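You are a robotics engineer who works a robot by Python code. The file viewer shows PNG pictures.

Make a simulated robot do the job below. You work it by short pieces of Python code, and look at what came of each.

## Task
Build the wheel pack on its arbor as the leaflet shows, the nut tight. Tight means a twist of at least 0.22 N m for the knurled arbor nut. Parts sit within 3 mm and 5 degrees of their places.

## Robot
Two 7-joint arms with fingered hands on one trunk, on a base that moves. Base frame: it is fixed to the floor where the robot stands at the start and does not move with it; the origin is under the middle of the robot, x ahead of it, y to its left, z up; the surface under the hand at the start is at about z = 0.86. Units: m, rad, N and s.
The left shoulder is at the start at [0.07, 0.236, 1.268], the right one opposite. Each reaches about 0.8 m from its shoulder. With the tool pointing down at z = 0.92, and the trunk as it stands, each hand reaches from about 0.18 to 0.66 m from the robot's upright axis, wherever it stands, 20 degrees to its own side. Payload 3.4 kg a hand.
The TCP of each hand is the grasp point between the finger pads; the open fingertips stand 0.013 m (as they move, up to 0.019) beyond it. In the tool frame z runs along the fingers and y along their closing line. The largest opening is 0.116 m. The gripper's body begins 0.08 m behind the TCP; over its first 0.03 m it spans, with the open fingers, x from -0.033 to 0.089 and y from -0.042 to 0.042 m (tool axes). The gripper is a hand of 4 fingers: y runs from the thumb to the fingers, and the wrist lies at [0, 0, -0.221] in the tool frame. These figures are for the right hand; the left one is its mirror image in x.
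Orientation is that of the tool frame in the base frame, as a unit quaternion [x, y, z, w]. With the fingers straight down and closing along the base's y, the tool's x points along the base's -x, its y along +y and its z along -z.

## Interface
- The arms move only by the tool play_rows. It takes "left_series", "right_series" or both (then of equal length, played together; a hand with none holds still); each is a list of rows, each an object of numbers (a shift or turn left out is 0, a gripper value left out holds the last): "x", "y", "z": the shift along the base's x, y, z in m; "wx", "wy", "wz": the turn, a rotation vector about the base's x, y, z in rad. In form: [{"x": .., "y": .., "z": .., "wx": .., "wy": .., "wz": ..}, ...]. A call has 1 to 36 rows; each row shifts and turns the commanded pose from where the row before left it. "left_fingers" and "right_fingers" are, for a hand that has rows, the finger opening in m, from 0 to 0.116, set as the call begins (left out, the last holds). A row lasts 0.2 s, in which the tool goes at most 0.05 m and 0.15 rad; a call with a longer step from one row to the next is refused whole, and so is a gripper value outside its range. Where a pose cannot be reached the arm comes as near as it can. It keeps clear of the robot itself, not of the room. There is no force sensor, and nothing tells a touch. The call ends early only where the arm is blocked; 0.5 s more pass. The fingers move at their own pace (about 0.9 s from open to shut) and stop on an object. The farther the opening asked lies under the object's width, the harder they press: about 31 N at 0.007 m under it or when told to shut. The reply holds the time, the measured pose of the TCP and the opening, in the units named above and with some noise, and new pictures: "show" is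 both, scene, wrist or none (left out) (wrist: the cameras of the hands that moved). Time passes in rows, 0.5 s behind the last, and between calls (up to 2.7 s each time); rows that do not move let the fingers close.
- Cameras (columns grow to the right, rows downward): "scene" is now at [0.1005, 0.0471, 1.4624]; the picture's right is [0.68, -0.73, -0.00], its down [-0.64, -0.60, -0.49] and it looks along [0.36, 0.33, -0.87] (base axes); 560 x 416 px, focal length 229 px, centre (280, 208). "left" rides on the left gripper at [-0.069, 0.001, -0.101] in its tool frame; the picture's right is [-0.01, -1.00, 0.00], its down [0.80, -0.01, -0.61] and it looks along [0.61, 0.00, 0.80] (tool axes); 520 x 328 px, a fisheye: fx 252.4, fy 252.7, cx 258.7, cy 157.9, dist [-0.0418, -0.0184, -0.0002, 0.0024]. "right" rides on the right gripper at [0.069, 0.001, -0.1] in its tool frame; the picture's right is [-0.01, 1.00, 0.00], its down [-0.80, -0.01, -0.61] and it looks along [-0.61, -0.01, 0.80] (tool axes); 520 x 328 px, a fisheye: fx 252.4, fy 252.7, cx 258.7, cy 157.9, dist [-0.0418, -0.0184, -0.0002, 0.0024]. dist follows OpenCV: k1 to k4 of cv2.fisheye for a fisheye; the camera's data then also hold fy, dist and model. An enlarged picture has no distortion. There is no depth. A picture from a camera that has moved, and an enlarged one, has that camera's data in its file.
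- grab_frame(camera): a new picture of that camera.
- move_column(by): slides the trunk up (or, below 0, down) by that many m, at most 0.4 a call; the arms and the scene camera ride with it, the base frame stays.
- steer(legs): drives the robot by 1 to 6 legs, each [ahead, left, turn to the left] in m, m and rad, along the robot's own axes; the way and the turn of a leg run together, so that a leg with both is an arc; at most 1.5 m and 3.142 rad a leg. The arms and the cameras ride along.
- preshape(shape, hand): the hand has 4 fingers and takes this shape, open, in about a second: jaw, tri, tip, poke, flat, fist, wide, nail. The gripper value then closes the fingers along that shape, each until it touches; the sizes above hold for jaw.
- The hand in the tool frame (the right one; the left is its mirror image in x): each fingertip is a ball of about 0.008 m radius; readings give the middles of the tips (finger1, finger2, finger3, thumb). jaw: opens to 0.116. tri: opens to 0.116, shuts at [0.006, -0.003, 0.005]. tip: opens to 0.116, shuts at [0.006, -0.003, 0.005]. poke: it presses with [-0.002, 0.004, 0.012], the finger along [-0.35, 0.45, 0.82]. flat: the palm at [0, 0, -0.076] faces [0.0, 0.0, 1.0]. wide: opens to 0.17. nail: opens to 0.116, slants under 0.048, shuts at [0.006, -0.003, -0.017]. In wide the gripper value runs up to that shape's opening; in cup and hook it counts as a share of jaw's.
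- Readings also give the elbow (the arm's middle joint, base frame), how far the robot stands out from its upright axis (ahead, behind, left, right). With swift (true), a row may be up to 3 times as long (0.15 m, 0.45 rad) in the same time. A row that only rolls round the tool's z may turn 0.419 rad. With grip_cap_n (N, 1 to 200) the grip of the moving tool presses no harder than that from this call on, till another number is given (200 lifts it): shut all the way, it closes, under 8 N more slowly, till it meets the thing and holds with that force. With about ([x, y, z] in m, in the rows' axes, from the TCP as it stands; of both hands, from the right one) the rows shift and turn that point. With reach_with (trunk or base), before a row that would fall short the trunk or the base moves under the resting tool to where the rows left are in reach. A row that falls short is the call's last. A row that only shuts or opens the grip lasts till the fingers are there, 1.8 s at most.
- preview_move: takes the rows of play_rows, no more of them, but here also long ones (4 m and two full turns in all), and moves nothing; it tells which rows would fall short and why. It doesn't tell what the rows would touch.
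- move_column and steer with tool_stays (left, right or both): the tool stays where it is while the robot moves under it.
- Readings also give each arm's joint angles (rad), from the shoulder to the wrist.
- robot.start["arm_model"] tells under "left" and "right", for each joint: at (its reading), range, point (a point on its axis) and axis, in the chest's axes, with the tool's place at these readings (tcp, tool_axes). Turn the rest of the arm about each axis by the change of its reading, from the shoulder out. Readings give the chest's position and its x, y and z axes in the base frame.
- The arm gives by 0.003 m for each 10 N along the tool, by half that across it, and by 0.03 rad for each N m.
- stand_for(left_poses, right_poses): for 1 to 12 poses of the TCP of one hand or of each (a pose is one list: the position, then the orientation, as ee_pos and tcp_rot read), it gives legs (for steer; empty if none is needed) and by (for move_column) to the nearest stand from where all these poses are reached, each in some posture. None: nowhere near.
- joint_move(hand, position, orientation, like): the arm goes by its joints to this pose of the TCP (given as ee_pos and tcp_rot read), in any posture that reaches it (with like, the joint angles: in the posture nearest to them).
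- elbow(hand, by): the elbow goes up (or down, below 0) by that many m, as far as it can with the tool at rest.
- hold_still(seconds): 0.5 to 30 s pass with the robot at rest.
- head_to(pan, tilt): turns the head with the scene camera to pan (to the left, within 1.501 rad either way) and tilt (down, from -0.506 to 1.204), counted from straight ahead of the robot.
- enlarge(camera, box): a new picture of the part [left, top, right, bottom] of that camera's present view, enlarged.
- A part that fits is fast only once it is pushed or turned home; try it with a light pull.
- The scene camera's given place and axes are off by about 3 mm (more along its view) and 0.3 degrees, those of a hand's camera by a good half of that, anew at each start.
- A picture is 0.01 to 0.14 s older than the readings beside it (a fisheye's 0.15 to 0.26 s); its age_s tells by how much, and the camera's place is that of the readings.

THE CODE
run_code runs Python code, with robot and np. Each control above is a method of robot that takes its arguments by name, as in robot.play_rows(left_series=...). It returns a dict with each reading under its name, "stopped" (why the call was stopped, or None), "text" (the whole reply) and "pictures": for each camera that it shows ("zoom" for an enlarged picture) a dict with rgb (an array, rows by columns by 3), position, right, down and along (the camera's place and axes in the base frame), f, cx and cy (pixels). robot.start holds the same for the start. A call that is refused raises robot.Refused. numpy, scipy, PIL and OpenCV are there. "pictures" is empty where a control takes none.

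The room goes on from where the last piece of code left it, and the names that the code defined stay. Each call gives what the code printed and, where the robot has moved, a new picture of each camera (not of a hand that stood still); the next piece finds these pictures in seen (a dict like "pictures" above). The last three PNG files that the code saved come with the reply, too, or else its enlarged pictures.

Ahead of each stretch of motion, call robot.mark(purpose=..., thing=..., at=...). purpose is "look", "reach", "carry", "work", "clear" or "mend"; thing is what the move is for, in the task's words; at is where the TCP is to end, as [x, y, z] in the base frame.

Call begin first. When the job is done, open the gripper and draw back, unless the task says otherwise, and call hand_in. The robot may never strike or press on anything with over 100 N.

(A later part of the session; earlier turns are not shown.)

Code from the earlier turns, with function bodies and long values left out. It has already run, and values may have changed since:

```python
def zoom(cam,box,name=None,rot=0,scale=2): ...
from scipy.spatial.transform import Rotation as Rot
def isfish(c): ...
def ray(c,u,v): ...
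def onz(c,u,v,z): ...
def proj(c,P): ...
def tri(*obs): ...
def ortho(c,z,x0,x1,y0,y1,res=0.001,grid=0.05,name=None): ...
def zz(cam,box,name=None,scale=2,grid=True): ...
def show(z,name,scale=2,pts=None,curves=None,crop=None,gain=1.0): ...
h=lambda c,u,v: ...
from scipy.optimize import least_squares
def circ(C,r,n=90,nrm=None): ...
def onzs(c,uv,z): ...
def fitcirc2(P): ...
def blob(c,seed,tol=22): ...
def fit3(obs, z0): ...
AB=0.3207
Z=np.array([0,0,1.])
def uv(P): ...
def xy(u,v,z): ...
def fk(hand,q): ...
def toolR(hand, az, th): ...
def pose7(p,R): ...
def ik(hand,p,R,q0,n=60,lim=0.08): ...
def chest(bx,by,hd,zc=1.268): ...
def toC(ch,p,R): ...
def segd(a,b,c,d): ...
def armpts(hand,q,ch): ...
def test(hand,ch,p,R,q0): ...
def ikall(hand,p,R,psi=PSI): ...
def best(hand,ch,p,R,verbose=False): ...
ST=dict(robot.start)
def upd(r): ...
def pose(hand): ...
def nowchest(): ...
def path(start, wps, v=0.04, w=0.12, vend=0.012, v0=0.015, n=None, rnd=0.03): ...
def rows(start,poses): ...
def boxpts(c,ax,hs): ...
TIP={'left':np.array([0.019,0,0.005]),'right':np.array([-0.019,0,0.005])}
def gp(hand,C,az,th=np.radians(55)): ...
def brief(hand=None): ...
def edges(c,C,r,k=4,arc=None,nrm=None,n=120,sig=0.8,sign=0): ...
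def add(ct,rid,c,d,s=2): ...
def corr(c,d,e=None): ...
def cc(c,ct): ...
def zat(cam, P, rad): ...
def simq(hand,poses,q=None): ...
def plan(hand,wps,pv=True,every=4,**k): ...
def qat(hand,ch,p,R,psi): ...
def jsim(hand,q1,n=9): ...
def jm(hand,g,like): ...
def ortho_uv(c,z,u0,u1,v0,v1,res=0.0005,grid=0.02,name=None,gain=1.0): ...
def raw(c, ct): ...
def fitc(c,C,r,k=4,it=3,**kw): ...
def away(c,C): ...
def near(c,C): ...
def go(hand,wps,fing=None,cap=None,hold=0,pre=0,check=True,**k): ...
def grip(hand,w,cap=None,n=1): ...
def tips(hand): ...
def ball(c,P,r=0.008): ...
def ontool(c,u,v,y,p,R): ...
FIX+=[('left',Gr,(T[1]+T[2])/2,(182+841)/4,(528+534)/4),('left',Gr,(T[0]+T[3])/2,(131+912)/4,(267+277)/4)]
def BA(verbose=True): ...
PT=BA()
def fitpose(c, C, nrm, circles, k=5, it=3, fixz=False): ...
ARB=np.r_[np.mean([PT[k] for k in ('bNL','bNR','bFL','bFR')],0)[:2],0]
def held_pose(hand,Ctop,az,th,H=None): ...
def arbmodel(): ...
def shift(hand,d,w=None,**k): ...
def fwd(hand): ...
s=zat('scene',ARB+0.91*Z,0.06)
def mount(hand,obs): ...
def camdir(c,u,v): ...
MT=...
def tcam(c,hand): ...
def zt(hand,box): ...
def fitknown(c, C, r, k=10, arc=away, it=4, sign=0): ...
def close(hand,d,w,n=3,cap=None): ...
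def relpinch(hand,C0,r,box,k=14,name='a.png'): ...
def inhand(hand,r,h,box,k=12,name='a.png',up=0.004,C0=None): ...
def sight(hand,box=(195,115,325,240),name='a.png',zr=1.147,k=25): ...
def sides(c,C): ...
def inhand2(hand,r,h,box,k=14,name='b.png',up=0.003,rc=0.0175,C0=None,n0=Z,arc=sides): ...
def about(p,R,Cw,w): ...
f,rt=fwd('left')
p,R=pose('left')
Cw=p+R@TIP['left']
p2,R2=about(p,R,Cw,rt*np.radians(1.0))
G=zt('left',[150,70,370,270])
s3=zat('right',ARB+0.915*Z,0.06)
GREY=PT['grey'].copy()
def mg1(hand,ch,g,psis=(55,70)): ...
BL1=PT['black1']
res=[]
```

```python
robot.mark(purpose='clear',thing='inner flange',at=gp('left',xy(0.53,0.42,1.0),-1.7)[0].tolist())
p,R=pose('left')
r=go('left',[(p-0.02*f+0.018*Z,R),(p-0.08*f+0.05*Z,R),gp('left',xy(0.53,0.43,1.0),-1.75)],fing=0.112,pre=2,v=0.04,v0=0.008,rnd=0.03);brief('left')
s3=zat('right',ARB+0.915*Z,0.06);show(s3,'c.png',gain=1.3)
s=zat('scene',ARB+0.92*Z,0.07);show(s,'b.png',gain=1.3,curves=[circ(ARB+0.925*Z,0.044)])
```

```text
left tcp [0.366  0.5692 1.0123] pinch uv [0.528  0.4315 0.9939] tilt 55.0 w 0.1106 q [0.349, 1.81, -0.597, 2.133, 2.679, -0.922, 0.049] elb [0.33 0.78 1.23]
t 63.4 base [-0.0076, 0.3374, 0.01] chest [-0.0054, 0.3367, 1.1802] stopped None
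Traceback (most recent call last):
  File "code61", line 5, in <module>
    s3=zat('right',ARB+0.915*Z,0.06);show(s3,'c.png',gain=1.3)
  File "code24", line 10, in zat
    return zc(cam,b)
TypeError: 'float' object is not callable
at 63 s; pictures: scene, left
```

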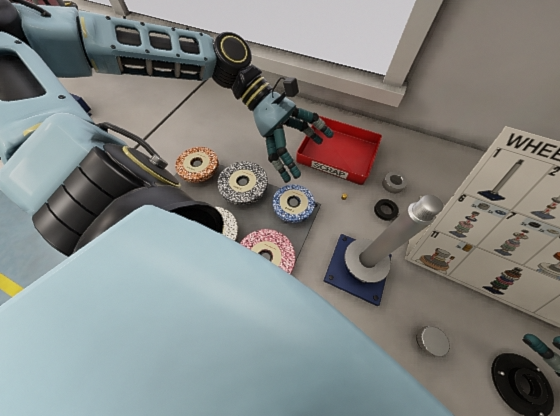

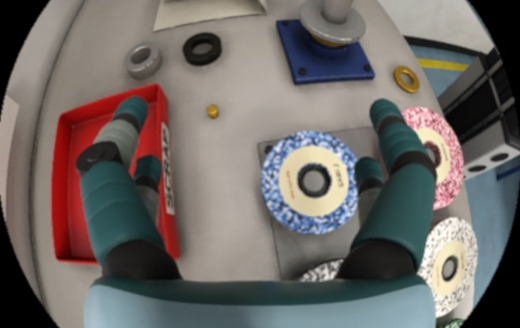

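```python
def zc(cam,box): return cc(zz(cam,box),cam)
s=zat('scene',ARB+0.92*Z,0.07);show(s,'b.png',gain=1.3,curves=[circ(ARB+0.925*Z,0.044)])
def drive(bu,bv,hd,**k):
    x,y,a=ST['robot x, y, heading'];t=xy(bu,bv,0);d=t[:2]-[x,y];da=hd-a
    d=Rot.from_euler('z',-(a+da/2)).apply([d[0],d[1],0])[:2]*((da/2)/np.sin(da/2) if abs(da)>1e-3 else 1)
    r=upd(robot.steer(legs=[[float(d[0]),float(d[1]),float(da)]],**k));x,y,a=ST['robot x, y, heading'];print('base uv',uv(np.array([x,y,0])),a,r['stopped']);return r
robot.mark(purpose='reach',thing='grey wheel',at=gp('left',GREY-0.008*Z,-0.785)[0].tolist())
r=drive(-0.14,0.32,0.01,tool_stays='left');brief()
r=upd(robot.move_column(by=0.07,tool_stays='left'));brief()
```

```text
base uv [-0.1278  0.3157  0.    ] 0.008 None
left tcp [0.3764 0.5715 1.0127] pinch uv [0.5385 0.4304 0.9943] tilt 55.1 w 0.1106 q [1.187, 0.693, -0.658, 0.667, 1.841, -1.716, 0.066] elb [0.26 0.61 1.12]
right tcp [0.1687 0.0253 1.0284] pinch uv [ 0.1721 -0.024   1.0099] tilt 94.8 w 0.1158 q [0.045, 1.761, -0.754, 2.004, 0.492, 1.093, 2.231] elb [-0.2  -0.19  1.21]
t 68.6 base [-0.2208, 0.2593, 0.008] chest [-0.2197, 0.2605, 1.1803] stopped None
left tcp [0.377  0.5704 1.012 ] pinch uv [0.5387 0.4292 0.9936] tilt 55.1 w 0.1106 q [1.133, 0.632, -0.693, 0.515, 1.836, -1.658, -0.103] elb [0.26 0.59 1.17]
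right tcp [0.1679 0.0258 1.0975] pinch uv [ 0.1715 -0.0233  1.079 ] tilt 94.8 w 0.1158 q [0.052, 1.77, -0.759, 2.011, 0.499, 1.096, 2.231] elb [-0.2  -0.19  1.28]
t 70.4 base [-0.2207, 0.2593, 0.008] chest [-0.2186, 0.26, 1.2471] stopped None
at 70 s; pictures: scene, right, left, b.png
```

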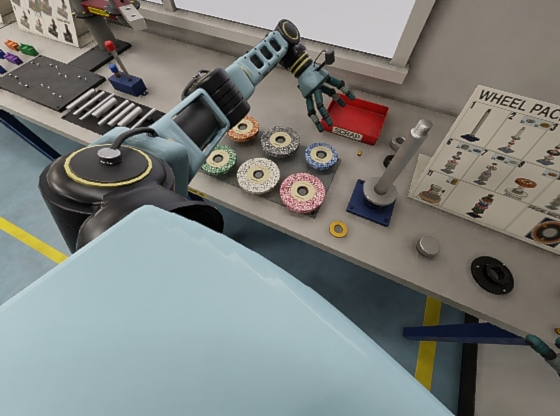

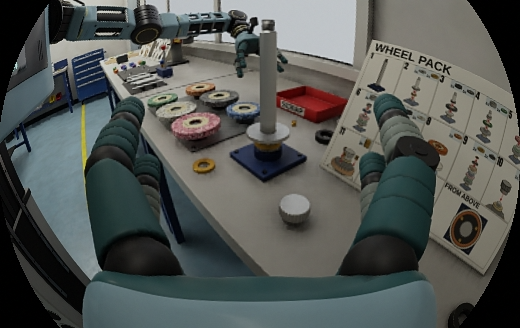

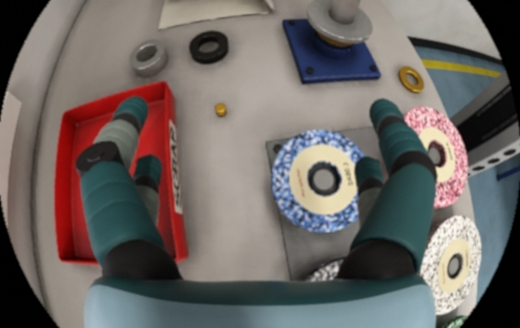

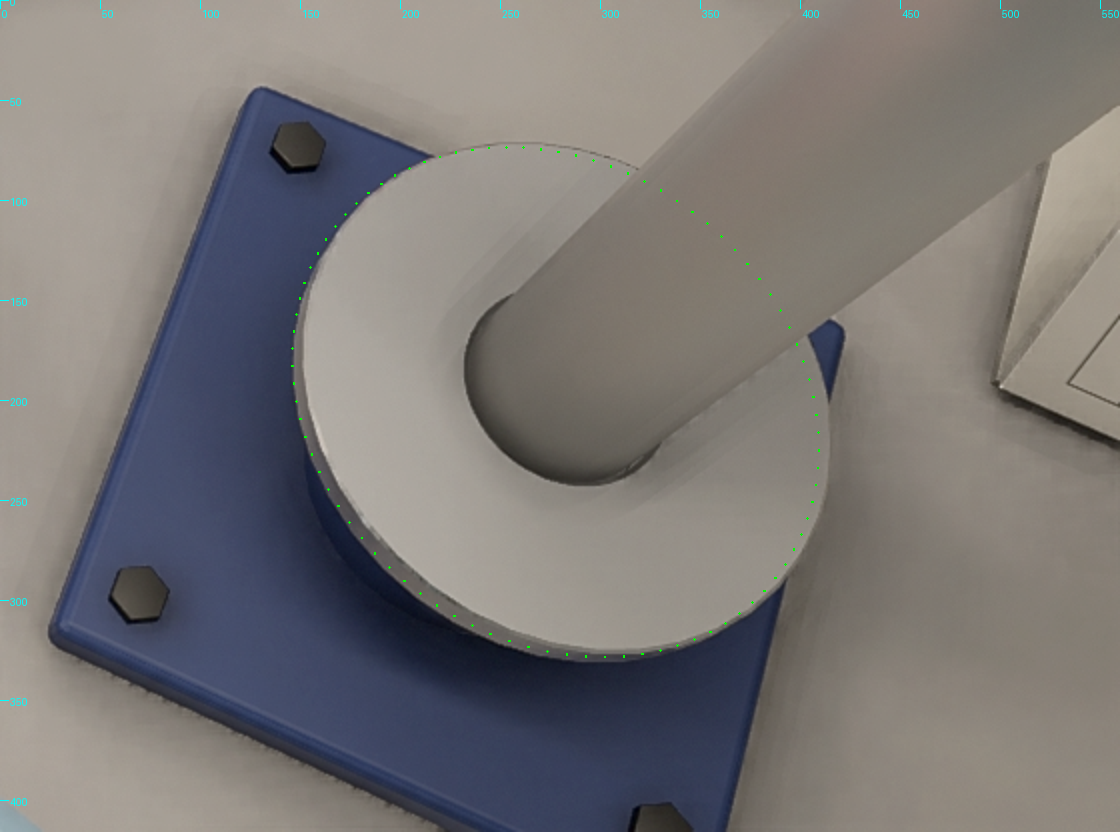

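```python
H1r=zz('right',[222,105,315,190],'a.png')
H2r=zz('right',[140,70,265,150],'b.png')
H3r=zz('scene',[290,165,450,265],'c.png')
```

```text
at 70 s; pictures: a.png, b.png, c.png
```

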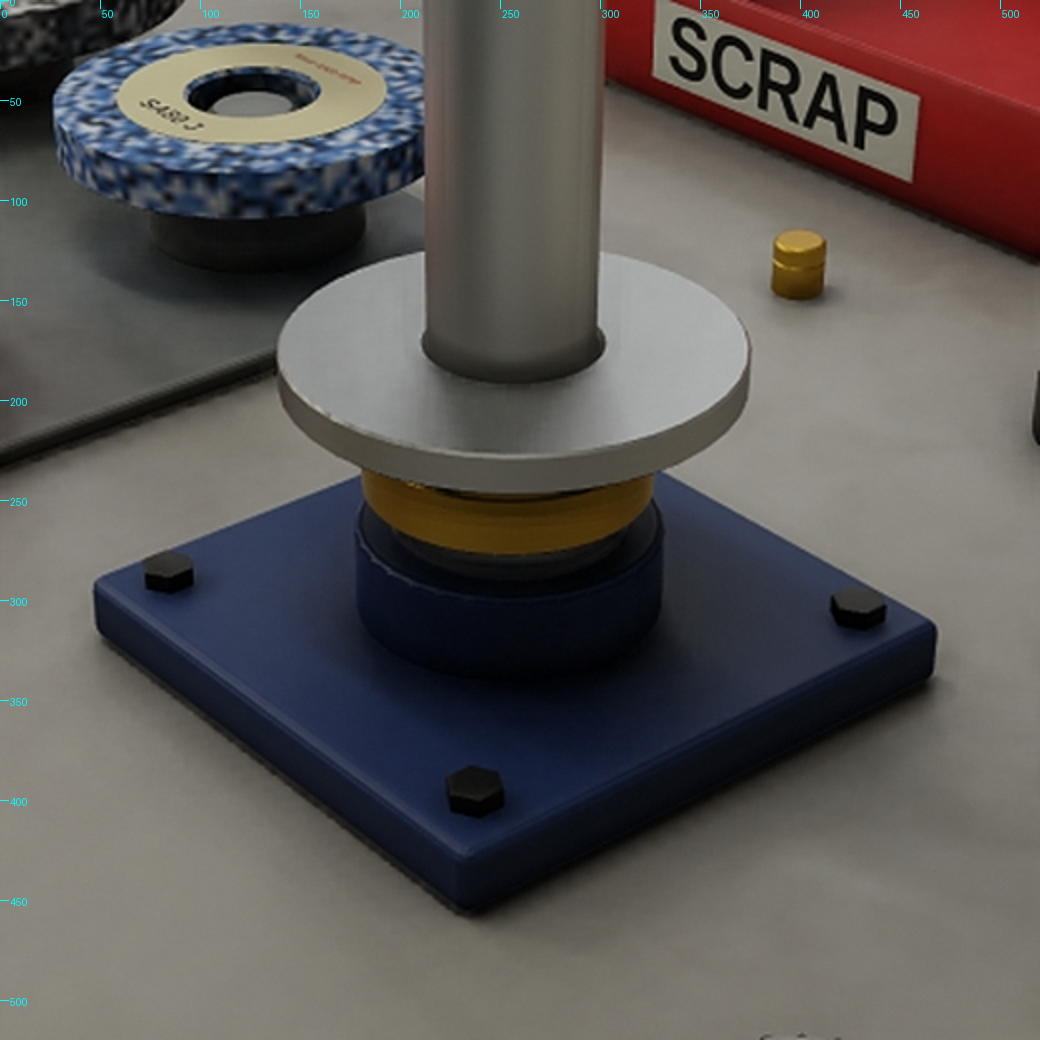

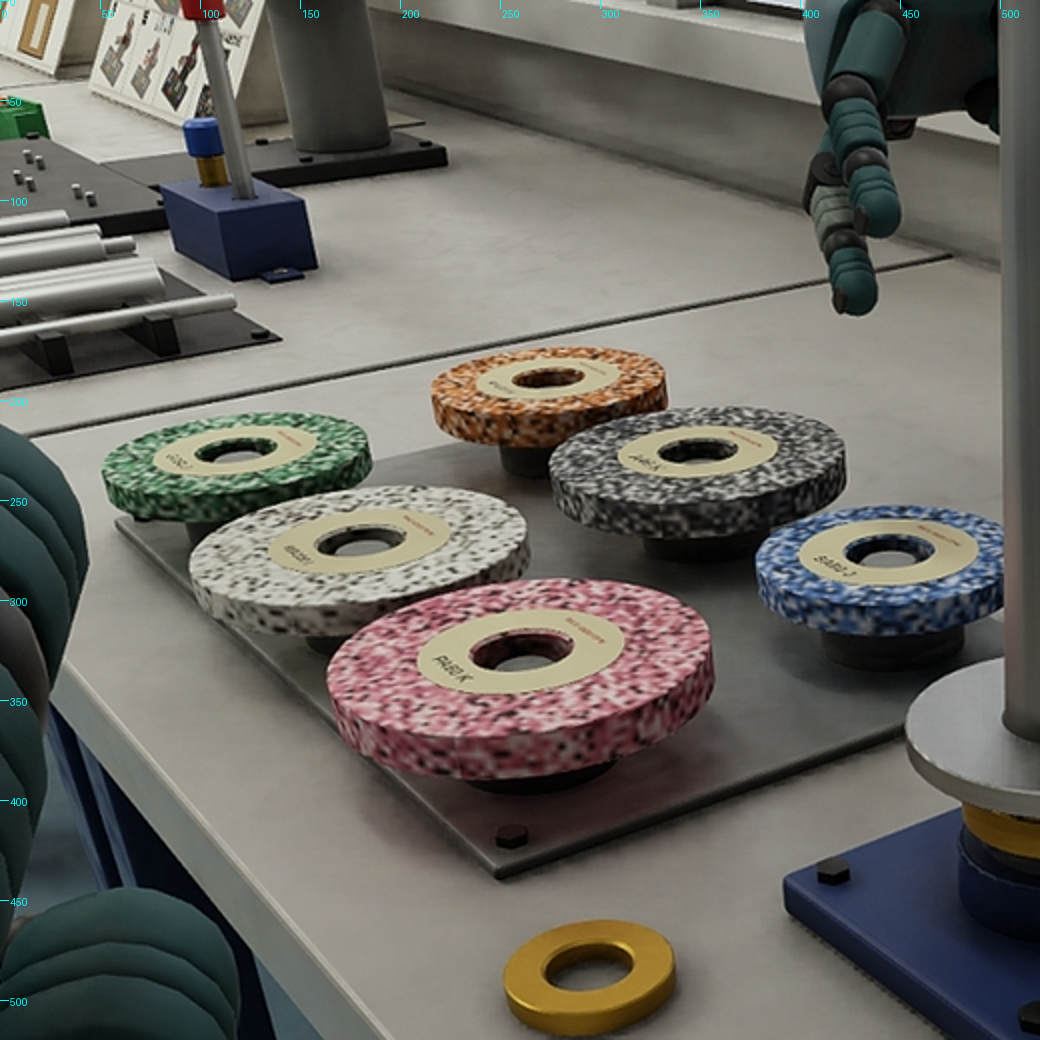

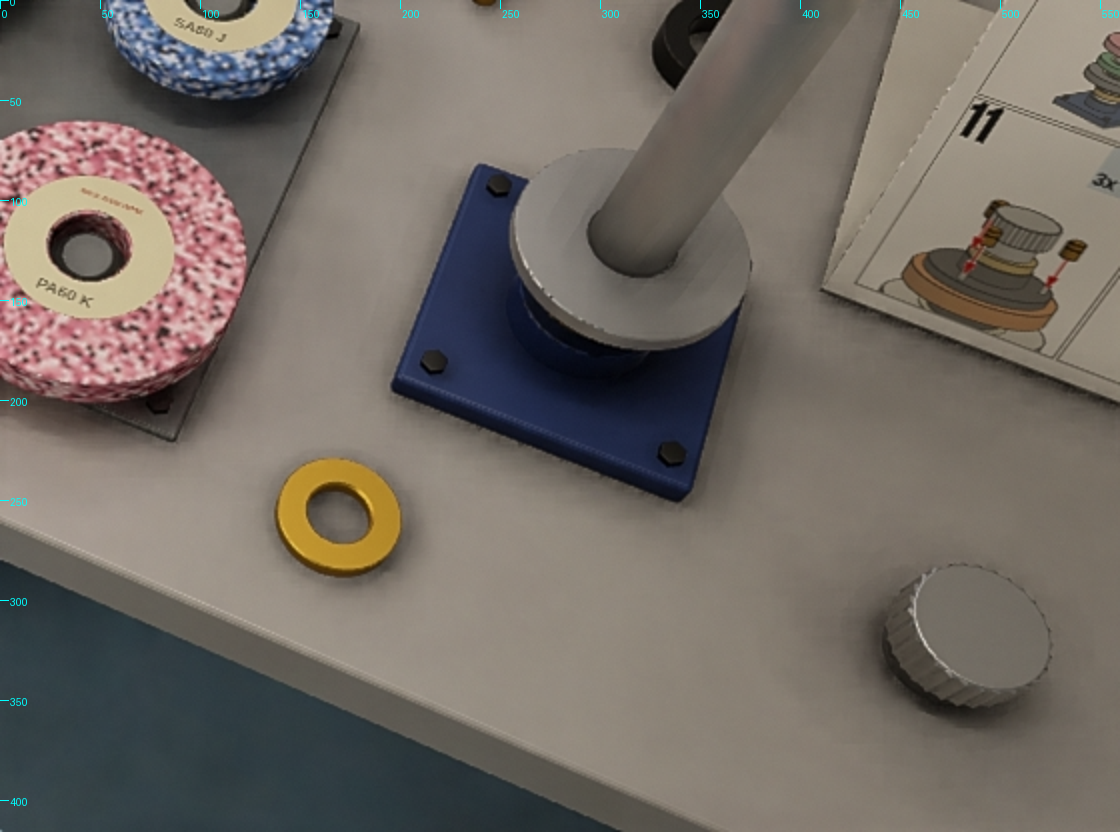

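```python
add('right',5,H1r,{'bNL':(169,562),'bNR':(474,781),'bFR':(858,598),'cap1':(799,241),'blue':(252,91)})
add('right',5,H2r,{'pink':(521,651),'white':(360,539),'green':(237,449),'grey':(698,450),'orange':(548,375),'washer':(589,961)})
add('scene',5,H3r,{'bNL':(433,360),'bNR':(673,452),'bFL':(498,183),'washer':(340,512),'nut':(981,624),'pink':(90,246)})
PT=BA()
ARB=np.r_[np.mean([PT[k] for k in ('bNL','bNR','bFL','bFR')],0)[:2],0];print(uv(ARB))
def zrim(c,u,v,C,r):
    # height at which the pixel's ray meets the near side of an upright cylinder
    d=ray(c,u,v);o=c['position'];a=d[:2]@d[:2];b=2*d[:2]@(o[:2]-C[:2]);e=(o[:2]-C[:2])@(o[:2]-C[:2])-r*r
    t=(-b-np.sqrt(b*b-4*a*e))/2/a;return round(float(o[2]+t*d[2]),4)
H1=cc(H1r,'right');H2=cc(H2r,'right')
print('flange',zrim(H1,257,457/2,ARB,0.044),zrim(H1,257,492/2,ARB,0.044),'ring',zrim(H1,255,506/2,ARB,0.028),zrim(H1,255,555/2,ARB,0.028))
print('blue',zrim(H1,125,173/2,PT['blue'],0.05),zrim(H1,125,219/2,PT['blue'],0.05))
for k,r_,u_,a,b in (('pink',0.0625,520,733,777),('white',0.0625,300,608,636),('grey',0.0625,698,502,537),('green',0.055,200,491,521),('orange',0.055,520,414,447)):
    print(k,zrim(H2,u_/2,a/2,PT[k],r_),zrim(H2,u_/2,b/2,PT[k],r_))
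RW={'pink':0.0625,'white':0.0625,'grey':0.0625,'green':0.055,'orange':0.055,'blue':0.05}
show(H2,'a.png',curves=[circ(PT[k],RW[k]) for k in RW])
```

```text
scene [-0.0041 -0.0005  0.0031 -0.0018  0.0002 -0.0005]
left [ 0.0011 -0.0019 -0.0023  0.001  -0.0004 -0.0006]
right [-0.0037 -0.0002  0.0031 -0.0011  0.0009 -0.0012]
bFL [0.3345 0.4105 0.8765] [0.4469 0.2841 0.8765] res [0.3 0.2 0.3 0.3 0.2 0.4]
bFR [0.3646 0.3189 0.8771] [0.4466 0.1877 0.8771] res [0.2 0.4 0.3 0.5 0.2 0.1]
bNL [0.2434 0.3802 0.8767] [0.3509 0.2841 0.8767] res [0.3 0.4 0.2 0.3 0.6 0.3 0.4]
bNR [0.2735 0.2889 0.8769] [0.3506 0.188  0.8769] res [0.2 0.2 0.6 0.2 0.3 0.1 0.2]
black1 [0.4744 0.3817 0.8739] [0.5706 0.2127 0.8739] res [0.4 0.5 0.1 0.3]
blue [0.3156 0.5537 0.9024] [0.474  0.426  0.9024] res [0.3 0.3 0.  0.1 0.1]
cap1 [0.4339 0.4806 0.8722] [0.5633 0.3193 0.8722] res [0.8 0.5 1.  0.3 0.2 0.  0.3]
flange [0.6953 0.2963 0.8773] [0.7532 0.062  0.8773] res [0.2 0.2 0.2]
foot [0.5775 0.3374 0.8615] [0.6544 0.1381 0.8615] res [0.3 0.1 0.5 0.3]
foot0 [0.3934 0.2832 0.8669] [0.4626 0.1448 0.8669] res [0.8 0.2 0.9 0.8 1.1]
green [0.085  0.7731 0.9024] [0.3244 0.7069 0.9024] res [0.3 0.1 0.2]
grey [0.2715 0.6869 0.9052] [0.4742 0.5663 0.9052] res [0.2 0.2 0.1 0.2]
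nut [0.2792 0.1728 0.8916] [0.3194 0.076  0.8916] res [0.5 0.3 0.5 0.2]
orange [0.2277 0.8196 0.9064] [0.4744 0.706  0.9064] res [0.1 0.1 0.2]
pink [0.1729 0.5063 0.9049] [0.3237 0.426  0.9049] res [0.5 0.2 0.5 0.7]
rb [0.3619 0.5182 0.869 ] [0.5068 0.3777 0.869 ] res [0.2 0.1 0.4 0.2]
ring [0.6942 0.4677 0.872 ] [0.8062 0.2251 0.872 ] res [0.3 0.2 1.  0.2 0.6]
silver [0.5589 0.4093 0.8831] [0.6595 0.2123 0.8831] res [0.2 0.3 0.2 0.1]
trayFR [0.655  0.5195 0.9003] [0.7853 0.2866 0.9003] res [1.  0.4 3.1 1.6]
trayNR [0.5013 0.468  0.898 ] [0.6233 0.2861 0.898 ] res [1.8 2.2 1.1 1.2 1.4 1. ]
washer [0.1682 0.3685 0.8675] [0.2758 0.2967 0.8675] res [0.2 0.6 2.1 0.5 0.2]
white [0.1286 0.6397 0.9024] [0.3238 0.5666 0.9024] res [0.1 0.2 0. ]
[0.3987 0.236  0.    ]
flange 0.9295 0.9226 ring 0.9106 0.9003
blue 0.9022 0.8904
pink 0.9056 0.8906
white 0.9011 0.8901
grey 0.9054 0.8908
green 0.9035 0.8906
orange 0.9056 0.8903
at 70 s; pictures: a.png
```

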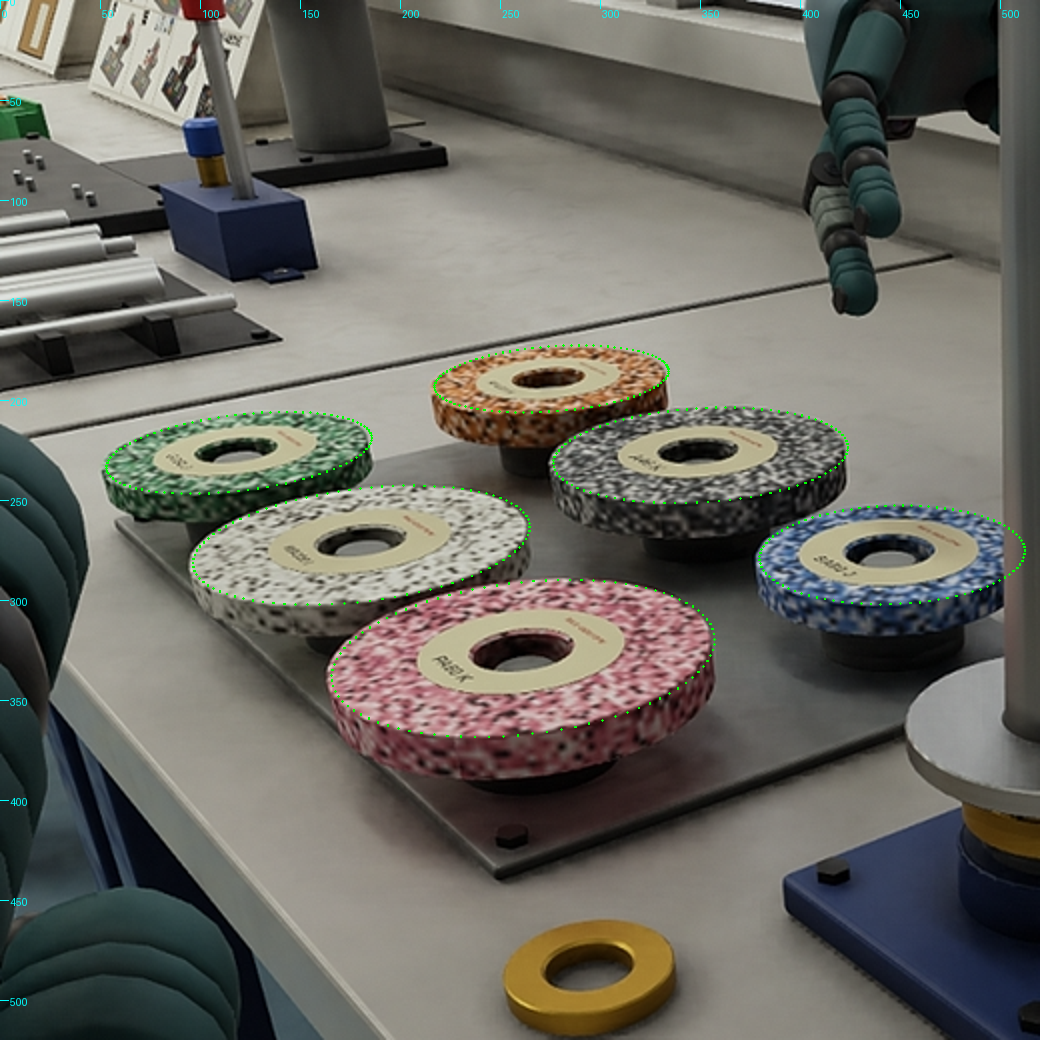

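```python
MT['left']=mount('left',[(np.array([0.0191,0,0.005]),camdir(FIX[0][1],*FIX[0][3:])),(np.array([-0.0194,-0.0011,0.0047]),camdir(FIX[1][1],*FIX[1][3:]))]);print(MT)
GREY=PT['grey'].copy()
r=upd(robot.preshape(shape='wide',hand='left'));print(ST['left_grip_width'],ST['left_fingertips'])
wps=[gp('left',GREY+0.04*Z,-0.785)]
rw=plan('left',wps,v=0.04,every=3)
r=go('left',wps,v=0.04,fing=0.142);brief('left');print(ST['left_fingertips'])
```

```text
{'left': array([-0.07022795,  0.00022942, -0.10116907]), 'right': array([ 0.069,  0.001, -0.1  ])}
0.1693 [[-0.019, 0.0932, -0.0129], [0.0192, 0.094, -0.0134], [0.0198, -0.0945, -0.0134], [-0.0185, -0.094, -0.013]]
left 11 rows
   0 True [ 1.06  0.69 -0.66  0.64  1.86 -1.61 -0.04] [0.25 0.61 1.16] 0.296
   3 True [ 0.6   1.02 -0.5   1.21  2.01 -1.23  0.25] [0.18 0.7  1.13] 0.32
   6 True [ 0.07  1.34 -0.3   1.56  2.23 -0.73  0.39] [0.12 0.76 1.18] 0.35
   9 True [ 0.26  1.64 -0.81  1.74  2.83 -0.32  0.08] [0.11 0.77 1.25] 0.37
   10 True [ 0.47  1.65 -1.03  1.76  2.83 -0.28  0.09] [0.11 0.78 1.25] 0.373
   every row is in reach
left tcp [0.2767 0.6847 0.9645] pinch uv [0.4737 0.5673 0.946 ] tilt 55.2 w 0.1394 q [-0.887, 1.384, 0.497, 1.777, 2.187, -0.396, 0.581] elb [0.08 0.79 1.21]
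t 74.3 base [-0.2207, 0.2593, 0.008] chest [-0.22, 0.2617, 1.2471] stopped None
[[-0.0204, 0.0795, -0.0036], [0.018, 0.0793, -0.003], [0.0187, -0.0788, -0.0027], [-0.019, -0.0796, -0.0031]]
at 74 s; pictures: scene, left
```

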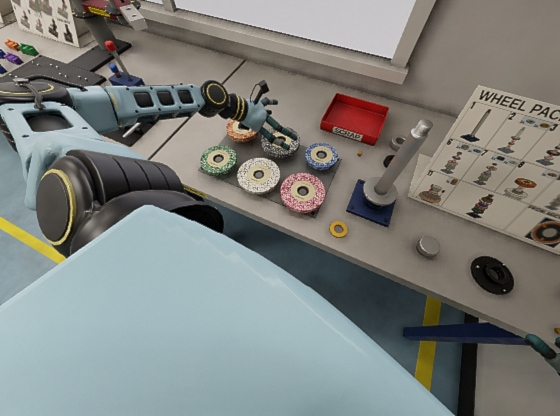

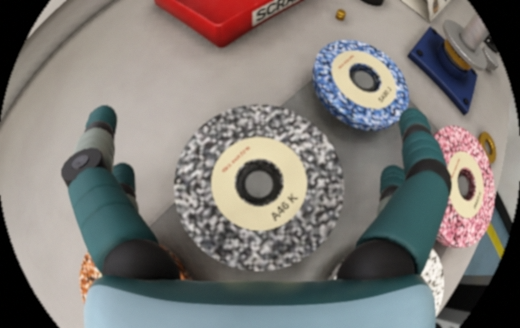

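```python
WB=[190,105,330,255]
G=zt('left',WB);print('given-fused',uv(G['pos_given']-G['position']))
o=fitc(G,GREY,0.0335,k=14,sign=-1);print(uv(o[0]),o[1:])
G2=zt('left',[150,80,370,280]);o2=fitc(G2,o[0],0.0625,k=6);print(uv(o2[0]),o2[1:])
show(G2,'a.png',curves=[circ(o[0],o[1]),circ(o[0],0.0625)])
```

```text
given-fused [-0.0004 -0.0006 -0.0016]
[0.4741 0.5648 0.9052] (np.float64(0.034333602694325886), np.float64(5.3113127009490196e-05), 120)
[0.474  0.5651 0.9052] (np.float64(0.0625365227860949), np.float64(0.0002334841163189813), 120)
at 74 s; pictures: a.png
```

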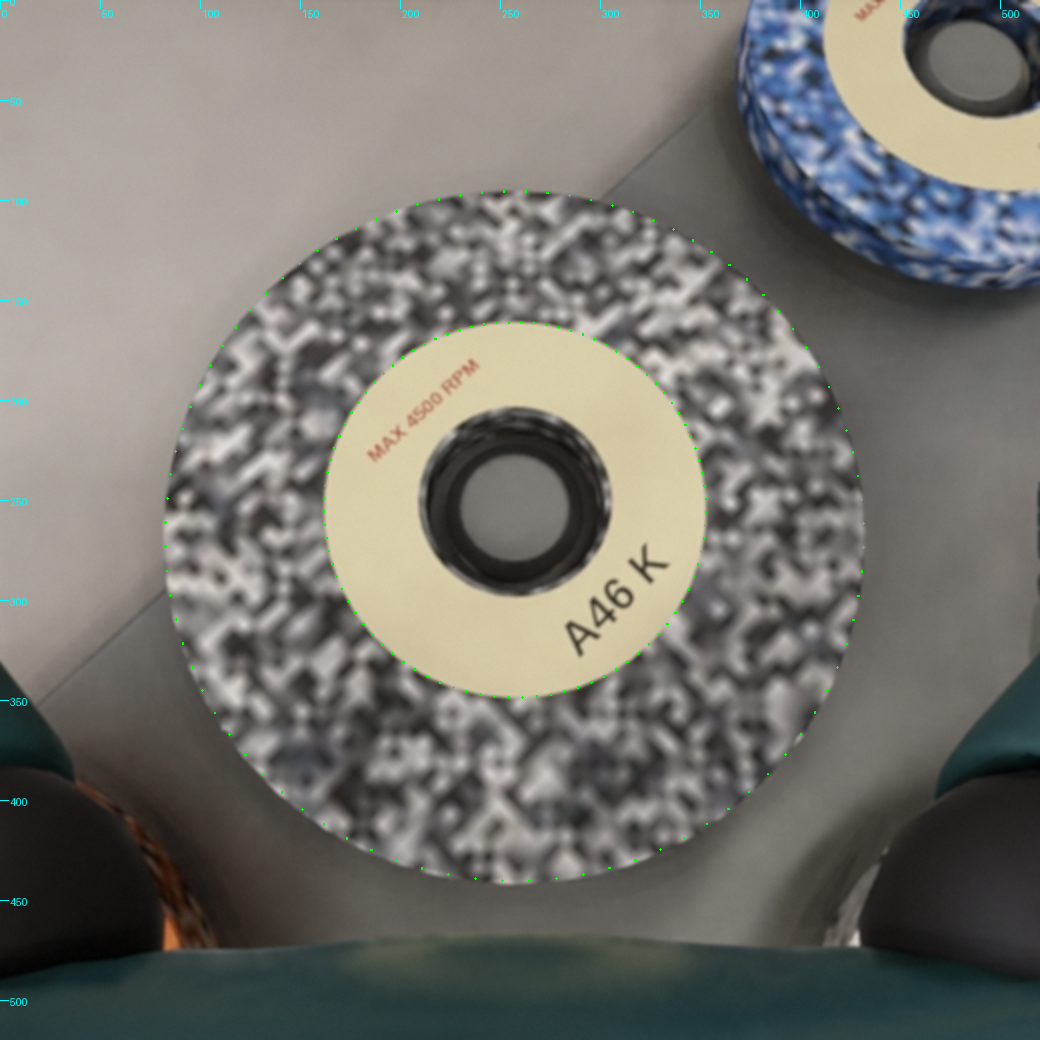

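```python
RL=0.0342
TW=np.array([0.0187,0,0.0028])
def label(hand,C0,k=14,box=None,G=None):
    G=G or zt(hand,box or WB);C,m,n=fitknown(G,C0,RL,k=k,arc=None,sign=-1);return C,G
def rel(hand,C,tip):
    p,R=pose(hand);f,rt=fwd(hand);d=C-(p+R@tip);print('part rel pinch: fwd %.1f right %.1f up %.1f mm'%(d@f*1e3,d@rt*1e3,d[2]*1e3),uv(C));return d
C,G=label('left',o[0]);R=toolR('left',AB-0.785,np.radians(56))
r=go('left',[(C-0.009*Z-R@TW,R)],v=0.02,vend=0.004);brief('left');print(ST['left_fingertips'])
C,G=label('left',C,box=[170,80,350,260]);d=rel('left',C,TW);show(G,'a.png',curves=[circ(C,RL)])
s3=zat('right',GREY,0.1);show(s3,'c.png',gain=1.3)
```

```text
left tcp [0.2782 0.682  0.9127] pinch uv [0.4744 0.5642 0.8942] tilt 55.7 w 0.1394 q [-0.424, 1.354, -0.059, 1.665, 2.368, -0.335, 0.318] elb [0.09 0.77 1.18]
t 75.8 base [-0.2207, 0.2593, 0.008] chest [-0.2201, 0.2616, 1.2471] stopped None
[[-0.0204, 0.0795, -0.0036], [0.018, 0.0793, -0.003], [0.0187, -0.0788, -0.0027], [-0.019, -0.0796, -0.0031]]
part rel pinch: fwd 0.0 right -0.3 up 8.8 mm [0.4734 0.5656 0.9044]
at 76 s; pictures: scene, left, a.png, c.png
```

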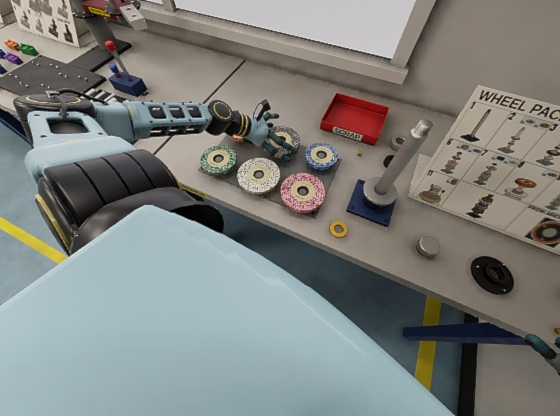

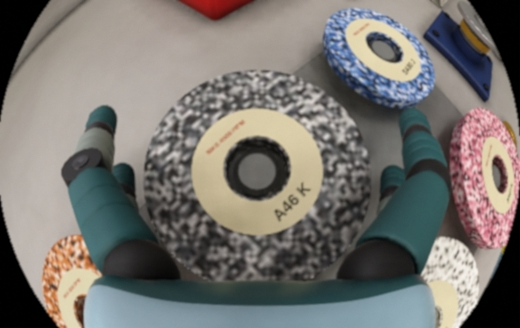

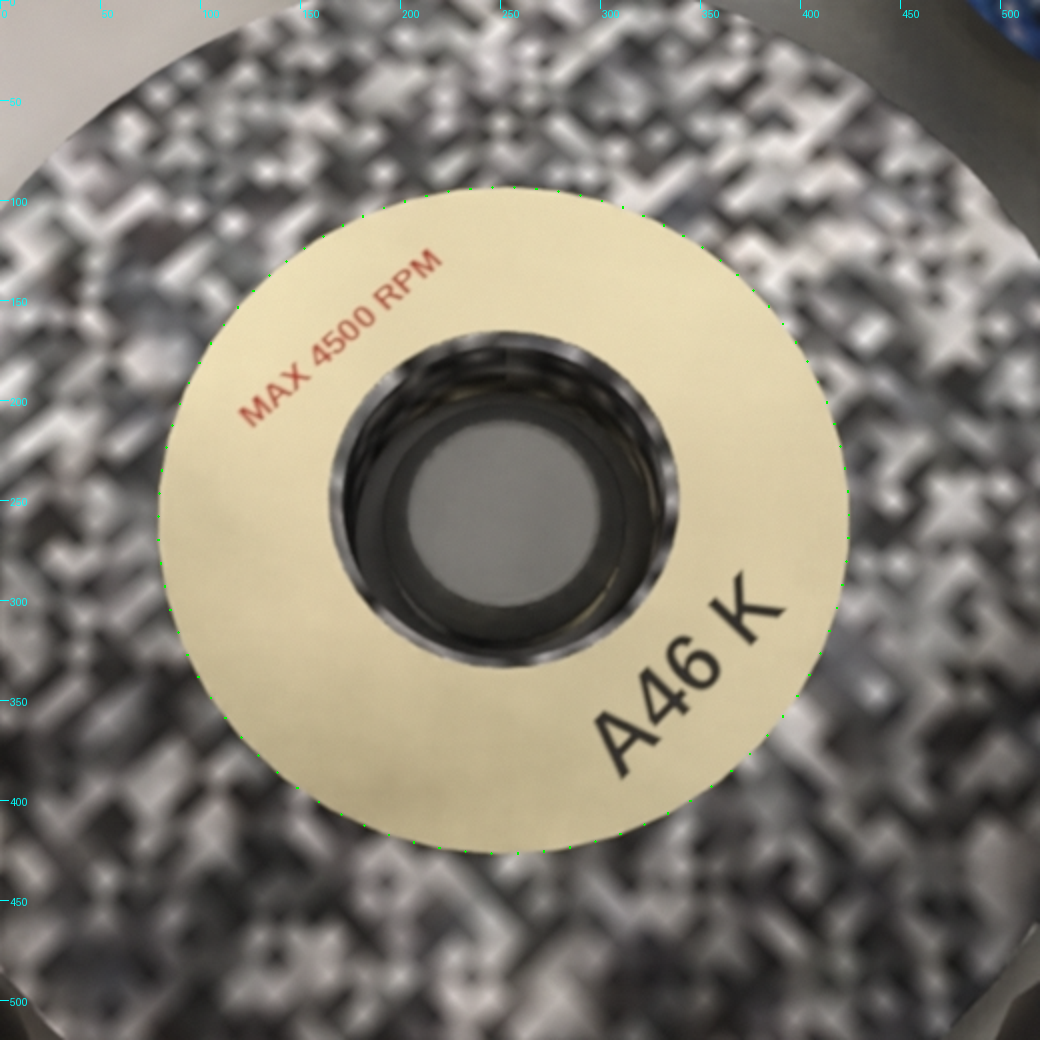

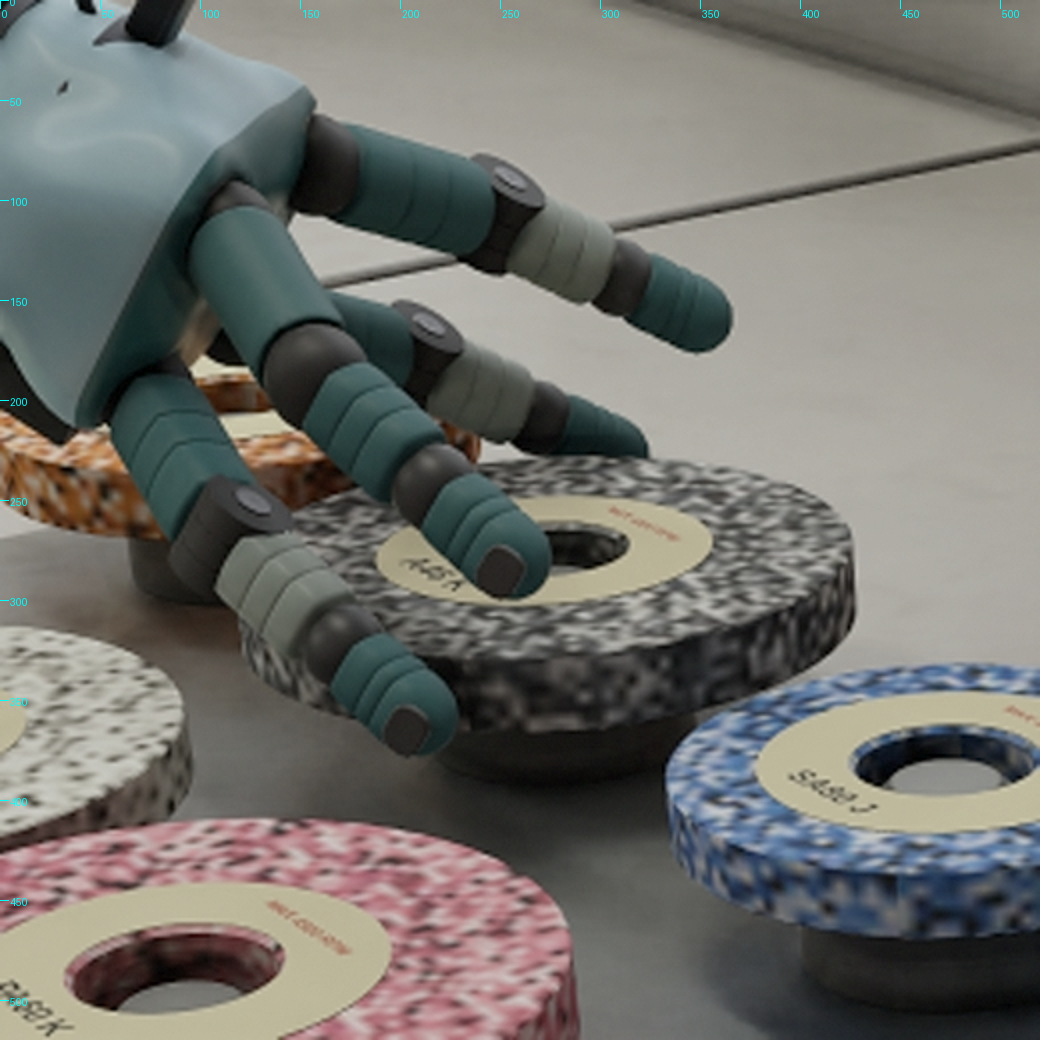

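```python
r=close('left',np.zeros(3),0.070,n=3);print(ST['left_grip_width'],ST['left_fingertips'])
def wheelpose(hand,C0,n0=Z,k=14,name='a.png',h=0.016,box=[170,80,350,260]):
    p,R=pose(hand);G=zt(hand,box);C=np.array(C0,float);n=np.array(n0,float)
    for it in range(4):
        kk=k if it==0 else 4
        D=[(RL,np.array([ray(G,u,v) for u,v in edges(G,C,RL,k=kk,nrm=n,sign=-1)])),(0.0172,np.array([ray(G,u,v) for u,v in edges(G,C,0.0172,k=kk,nrm=n,sign=1)]))]
        def ff(x):
            nn=np.array([x[3],x[4],1.]);nn/=np.linalg.norm(nn);out=[]
            for j,(r_,d) in enumerate(D):
                t=((x[:3]-G['position'])@nn)/(d@nn);out.append(np.linalg.norm(G['position']+d*t[:,None]-x[:3],axis=1)-(r_ if j==0 else x[5]))
            return np.concatenate(out)
        s=least_squares(ff,np.r_[C,n[:2]/n[2],0.0172],loss='cauchy',f_scale=0.0002,x_scale=[.001,.001,.001,.02,.02,.001]);C=s.x[:3];n=np.r_[s.x[3:5],1];n/=np.linalg.norm(n)
    T=np.array(ST[hand+'_fingertips']);tip=(T[1]+T[2])/2
    f,rt=fwd(hand);d=C-(p+R@tip);print('wheel rel tips: fwd %.1f right %.1f up %.1f mm; normal fwd %.1f right %.1f deg; rin %.1f res %.2f'%(d@f*1e3,d@rt*1e3,d[2]*1e3,np.degrees(n@f),np.degrees(n@rt),s.x[5]*1e3,np.median(abs(s.fun))*1e3),uv(C))
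    if name: show(G,name,curves=[circ(C,RL,nrm=n),circ(C,s.x[5],nrm=n),circ(C-h*n,0.016,nrm=n)])
    return dict(c=R.T@(C-p),n=R.T@n,h=h,r=RL)
HELD=wheelpose('left',C,name=None)
robot.mark(purpose='carry',thing='grey wheel',at=gp('left',ARB+0.937*Z,-1.4)[0].tolist())
r=shift('left',0.014*Z,v=0.008,v0=0.003,vend=0.006);brief('left');print(ST['left_fingertips'])
p,R=pose('left');HELD=wheelpose('left',p+R@HELD['c'])
s3=zat('right',GREY,0.1);show(s3,'c.png',gain=1.3)
```

```text
0.0755 [[-0.0187, 0.0425, 0.0049], [0.0193, 0.0649, -0.0011], [0.0188, -0.0647, -0.0005], [-0.0196, -0.0433, 0.005]]
wheel rel tips: fwd 3.4 right 0.5 up 7.3 mm; normal fwd -0.0 right -0.1 deg; rin 17.4 res 0.04 [0.4734 0.5644 0.9052]
left tcp [0.2779 0.6805 0.9263] pinch uv [0.4736 0.5628 0.9078] tilt 55.8 w 0.0768 q [-0.527, 1.395, 0.044, 1.7, 2.389, -0.323, 0.339] elb [0.09 0.78 1.19]
t 79.4 base [-0.2207, 0.2593, 0.008] chest [-0.2195, 0.2621, 1.2471] stopped None
[[-0.0187, 0.0425, 0.0049], [0.0194, 0.0648, -0.0006], [0.019, -0.0661, 0.0002], [-0.0196, -0.0433, 0.005]]
wheel rel tips: fwd 3.8 right -0.6 up 7.0 mm; normal fwd -0.3 right -0.1 deg; rin 17.4 res 0.05 [0.4731 0.5633 0.9176]
at 81 s; pictures: scene, left, a.png, c.png
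```

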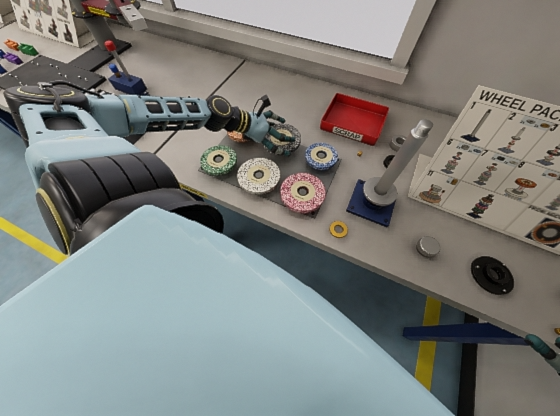

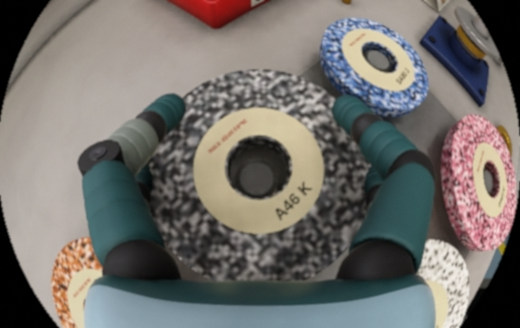

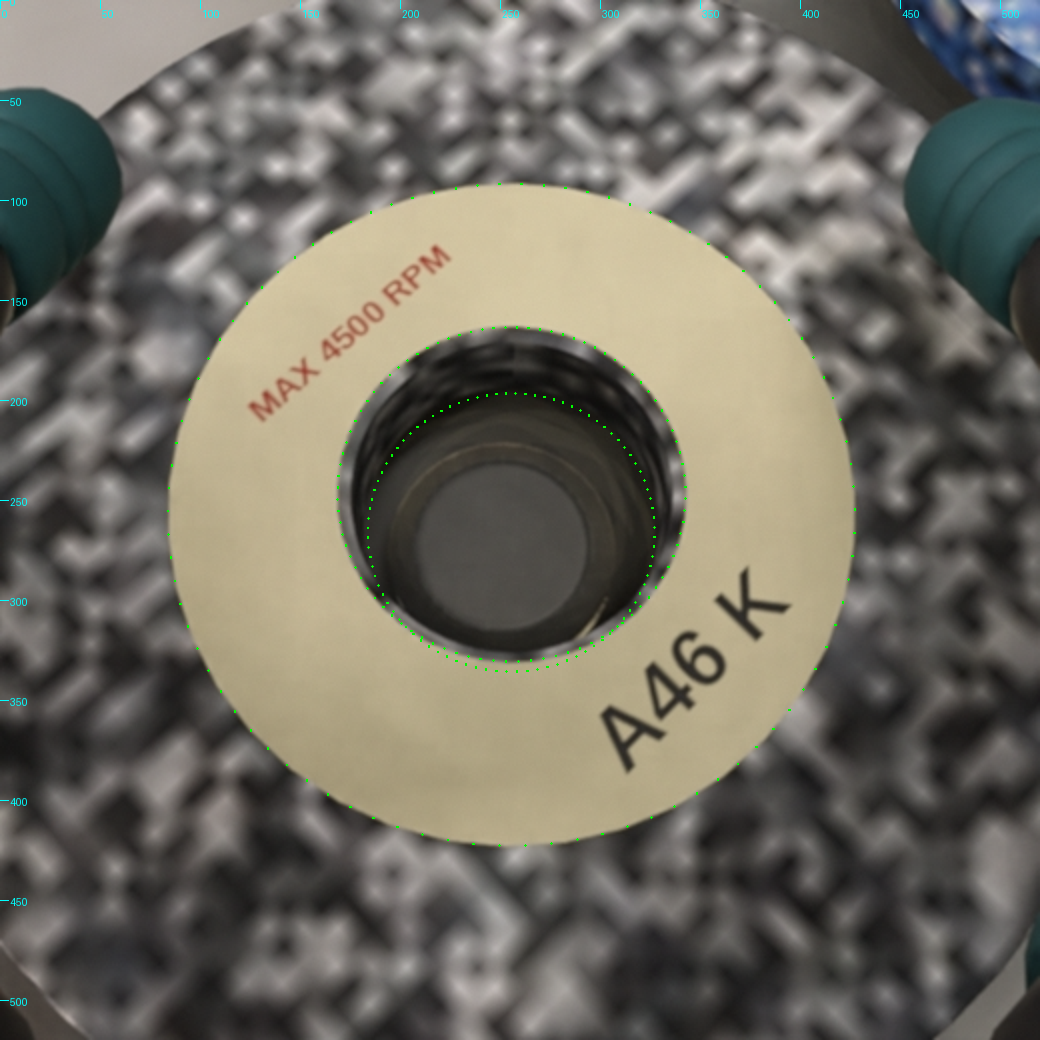

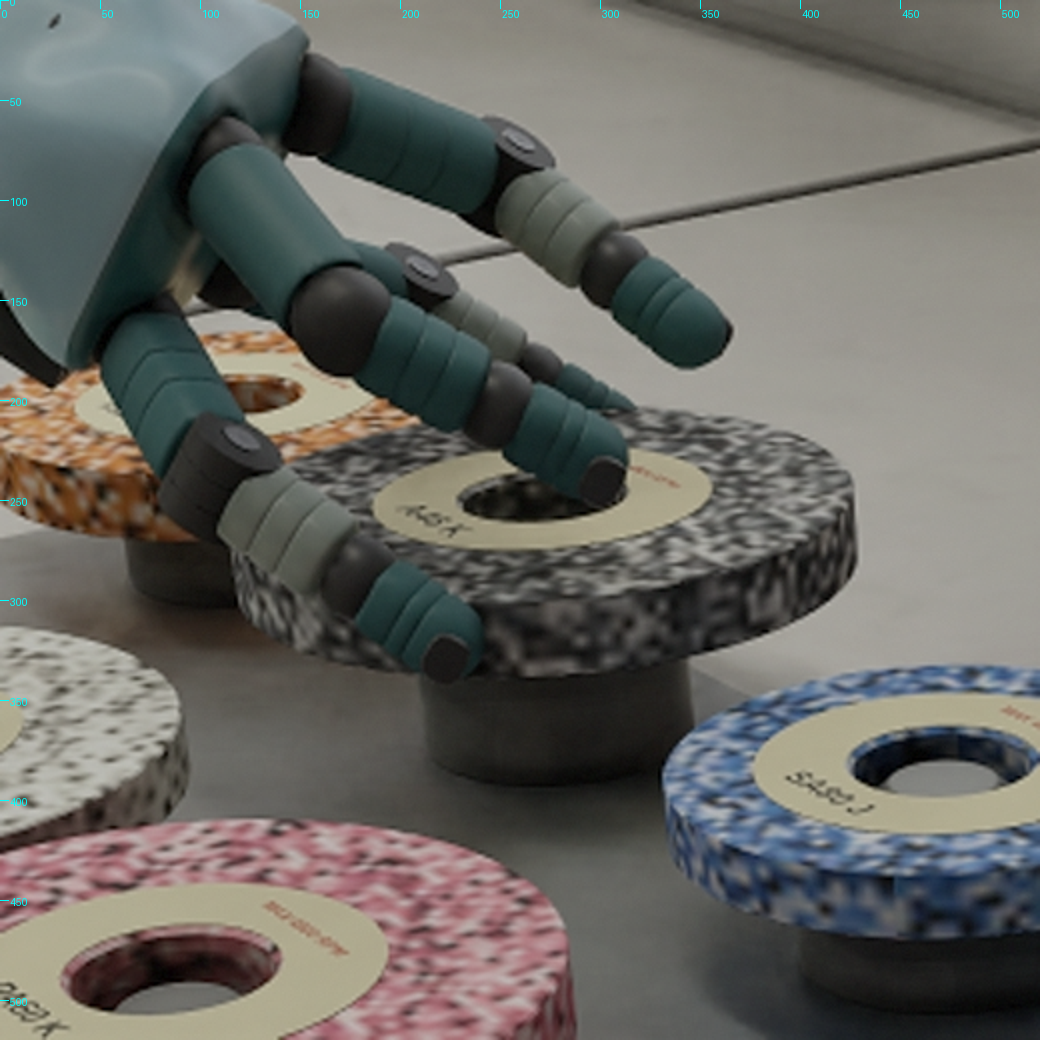

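```python
TH=np.radians(56);ARBT=xy(0.398,0.2348,0)
wps=[held_pose('left',xy(0.465,0.53,1.05),-0.95,TH),held_pose('left',xy(0.425,0.39,1.18),-1.25,TH),held_pose('left',ARBT+1.178*Z,-1.45,TH)]
rw=plan('left',wps,v=0.038,w=0.10,rnd=0.06,vend=0.006,v0=0.008)
r=go('left',wps,v=0.038,w=0.10,rnd=0.06,vend=0.006,v0=0.008);brief('left');print(ST['left_fingertips'])
p,R=pose('left');HELD=wheelpose('left',p+R@HELD['c'],R@HELD['n'],k=20,name='b.png')
d=sight('left')
s3=zat('right',ARB+1.16*Z,0.08);show(s3,'c.png',gain=1.3)
```

```text
left 16 rows
   0 True [-0.62  1.42  0.15  1.72  2.4  -0.34  0.36] [0.09 0.78 1.2 ] 0.368
   4 True [-0.95  1.4   0.84  1.9   2.08 -0.67  0.77] [0.08 0.78 1.22] 0.33
   8 True [-0.85  1.63  0.96  1.98  2.16 -0.79  0.95] [0.13 0.77 1.26] 0.239
   12 True [-0.93  2.04  1.02  1.93  2.33 -0.62  0.96] [0.2  0.7  1.32] 0.131
   15 True [-0.99  2.19  1.07  1.88  2.38 -0.57  0.95] [0.22 0.67 1.33] 0.1
   every row is in reach
left tcp [0.3077 0.3405 1.1902] pinch uv [0.3985 0.2325 1.1716] tilt 56.2 w 0.0769 q [-0.902, 2.211, 0.969, 1.88, 2.492, -0.543, 0.878] elb [0.22 0.67 1.35]
t 86.9 base [-0.2207, 0.2593, 0.008] chest [-0.22, 0.2599, 1.2467] stopped None
[[-0.0187, 0.0425, 0.0049], [0.0194, 0.0648, -0.0006], [0.019, -0.0661, 0.0002], [-0.0196, -0.0433, 0.005]]
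wheel rel tips: fwd 4.0 right -0.5 up 6.6 mm; normal fwd 0.6 right -0.3 deg; rin 17.4 res 0.04 [0.3984 0.2329 1.181 ]
arbor rel bore: fwd -1.0 right 0.2 mm, part top above rim 34.0 mm; r 12.4 res 0.04 n 63 [0.398  0.2339 1.147 ]
at 90 s; pictures: scene, left, b.png, a.png, c.png
```

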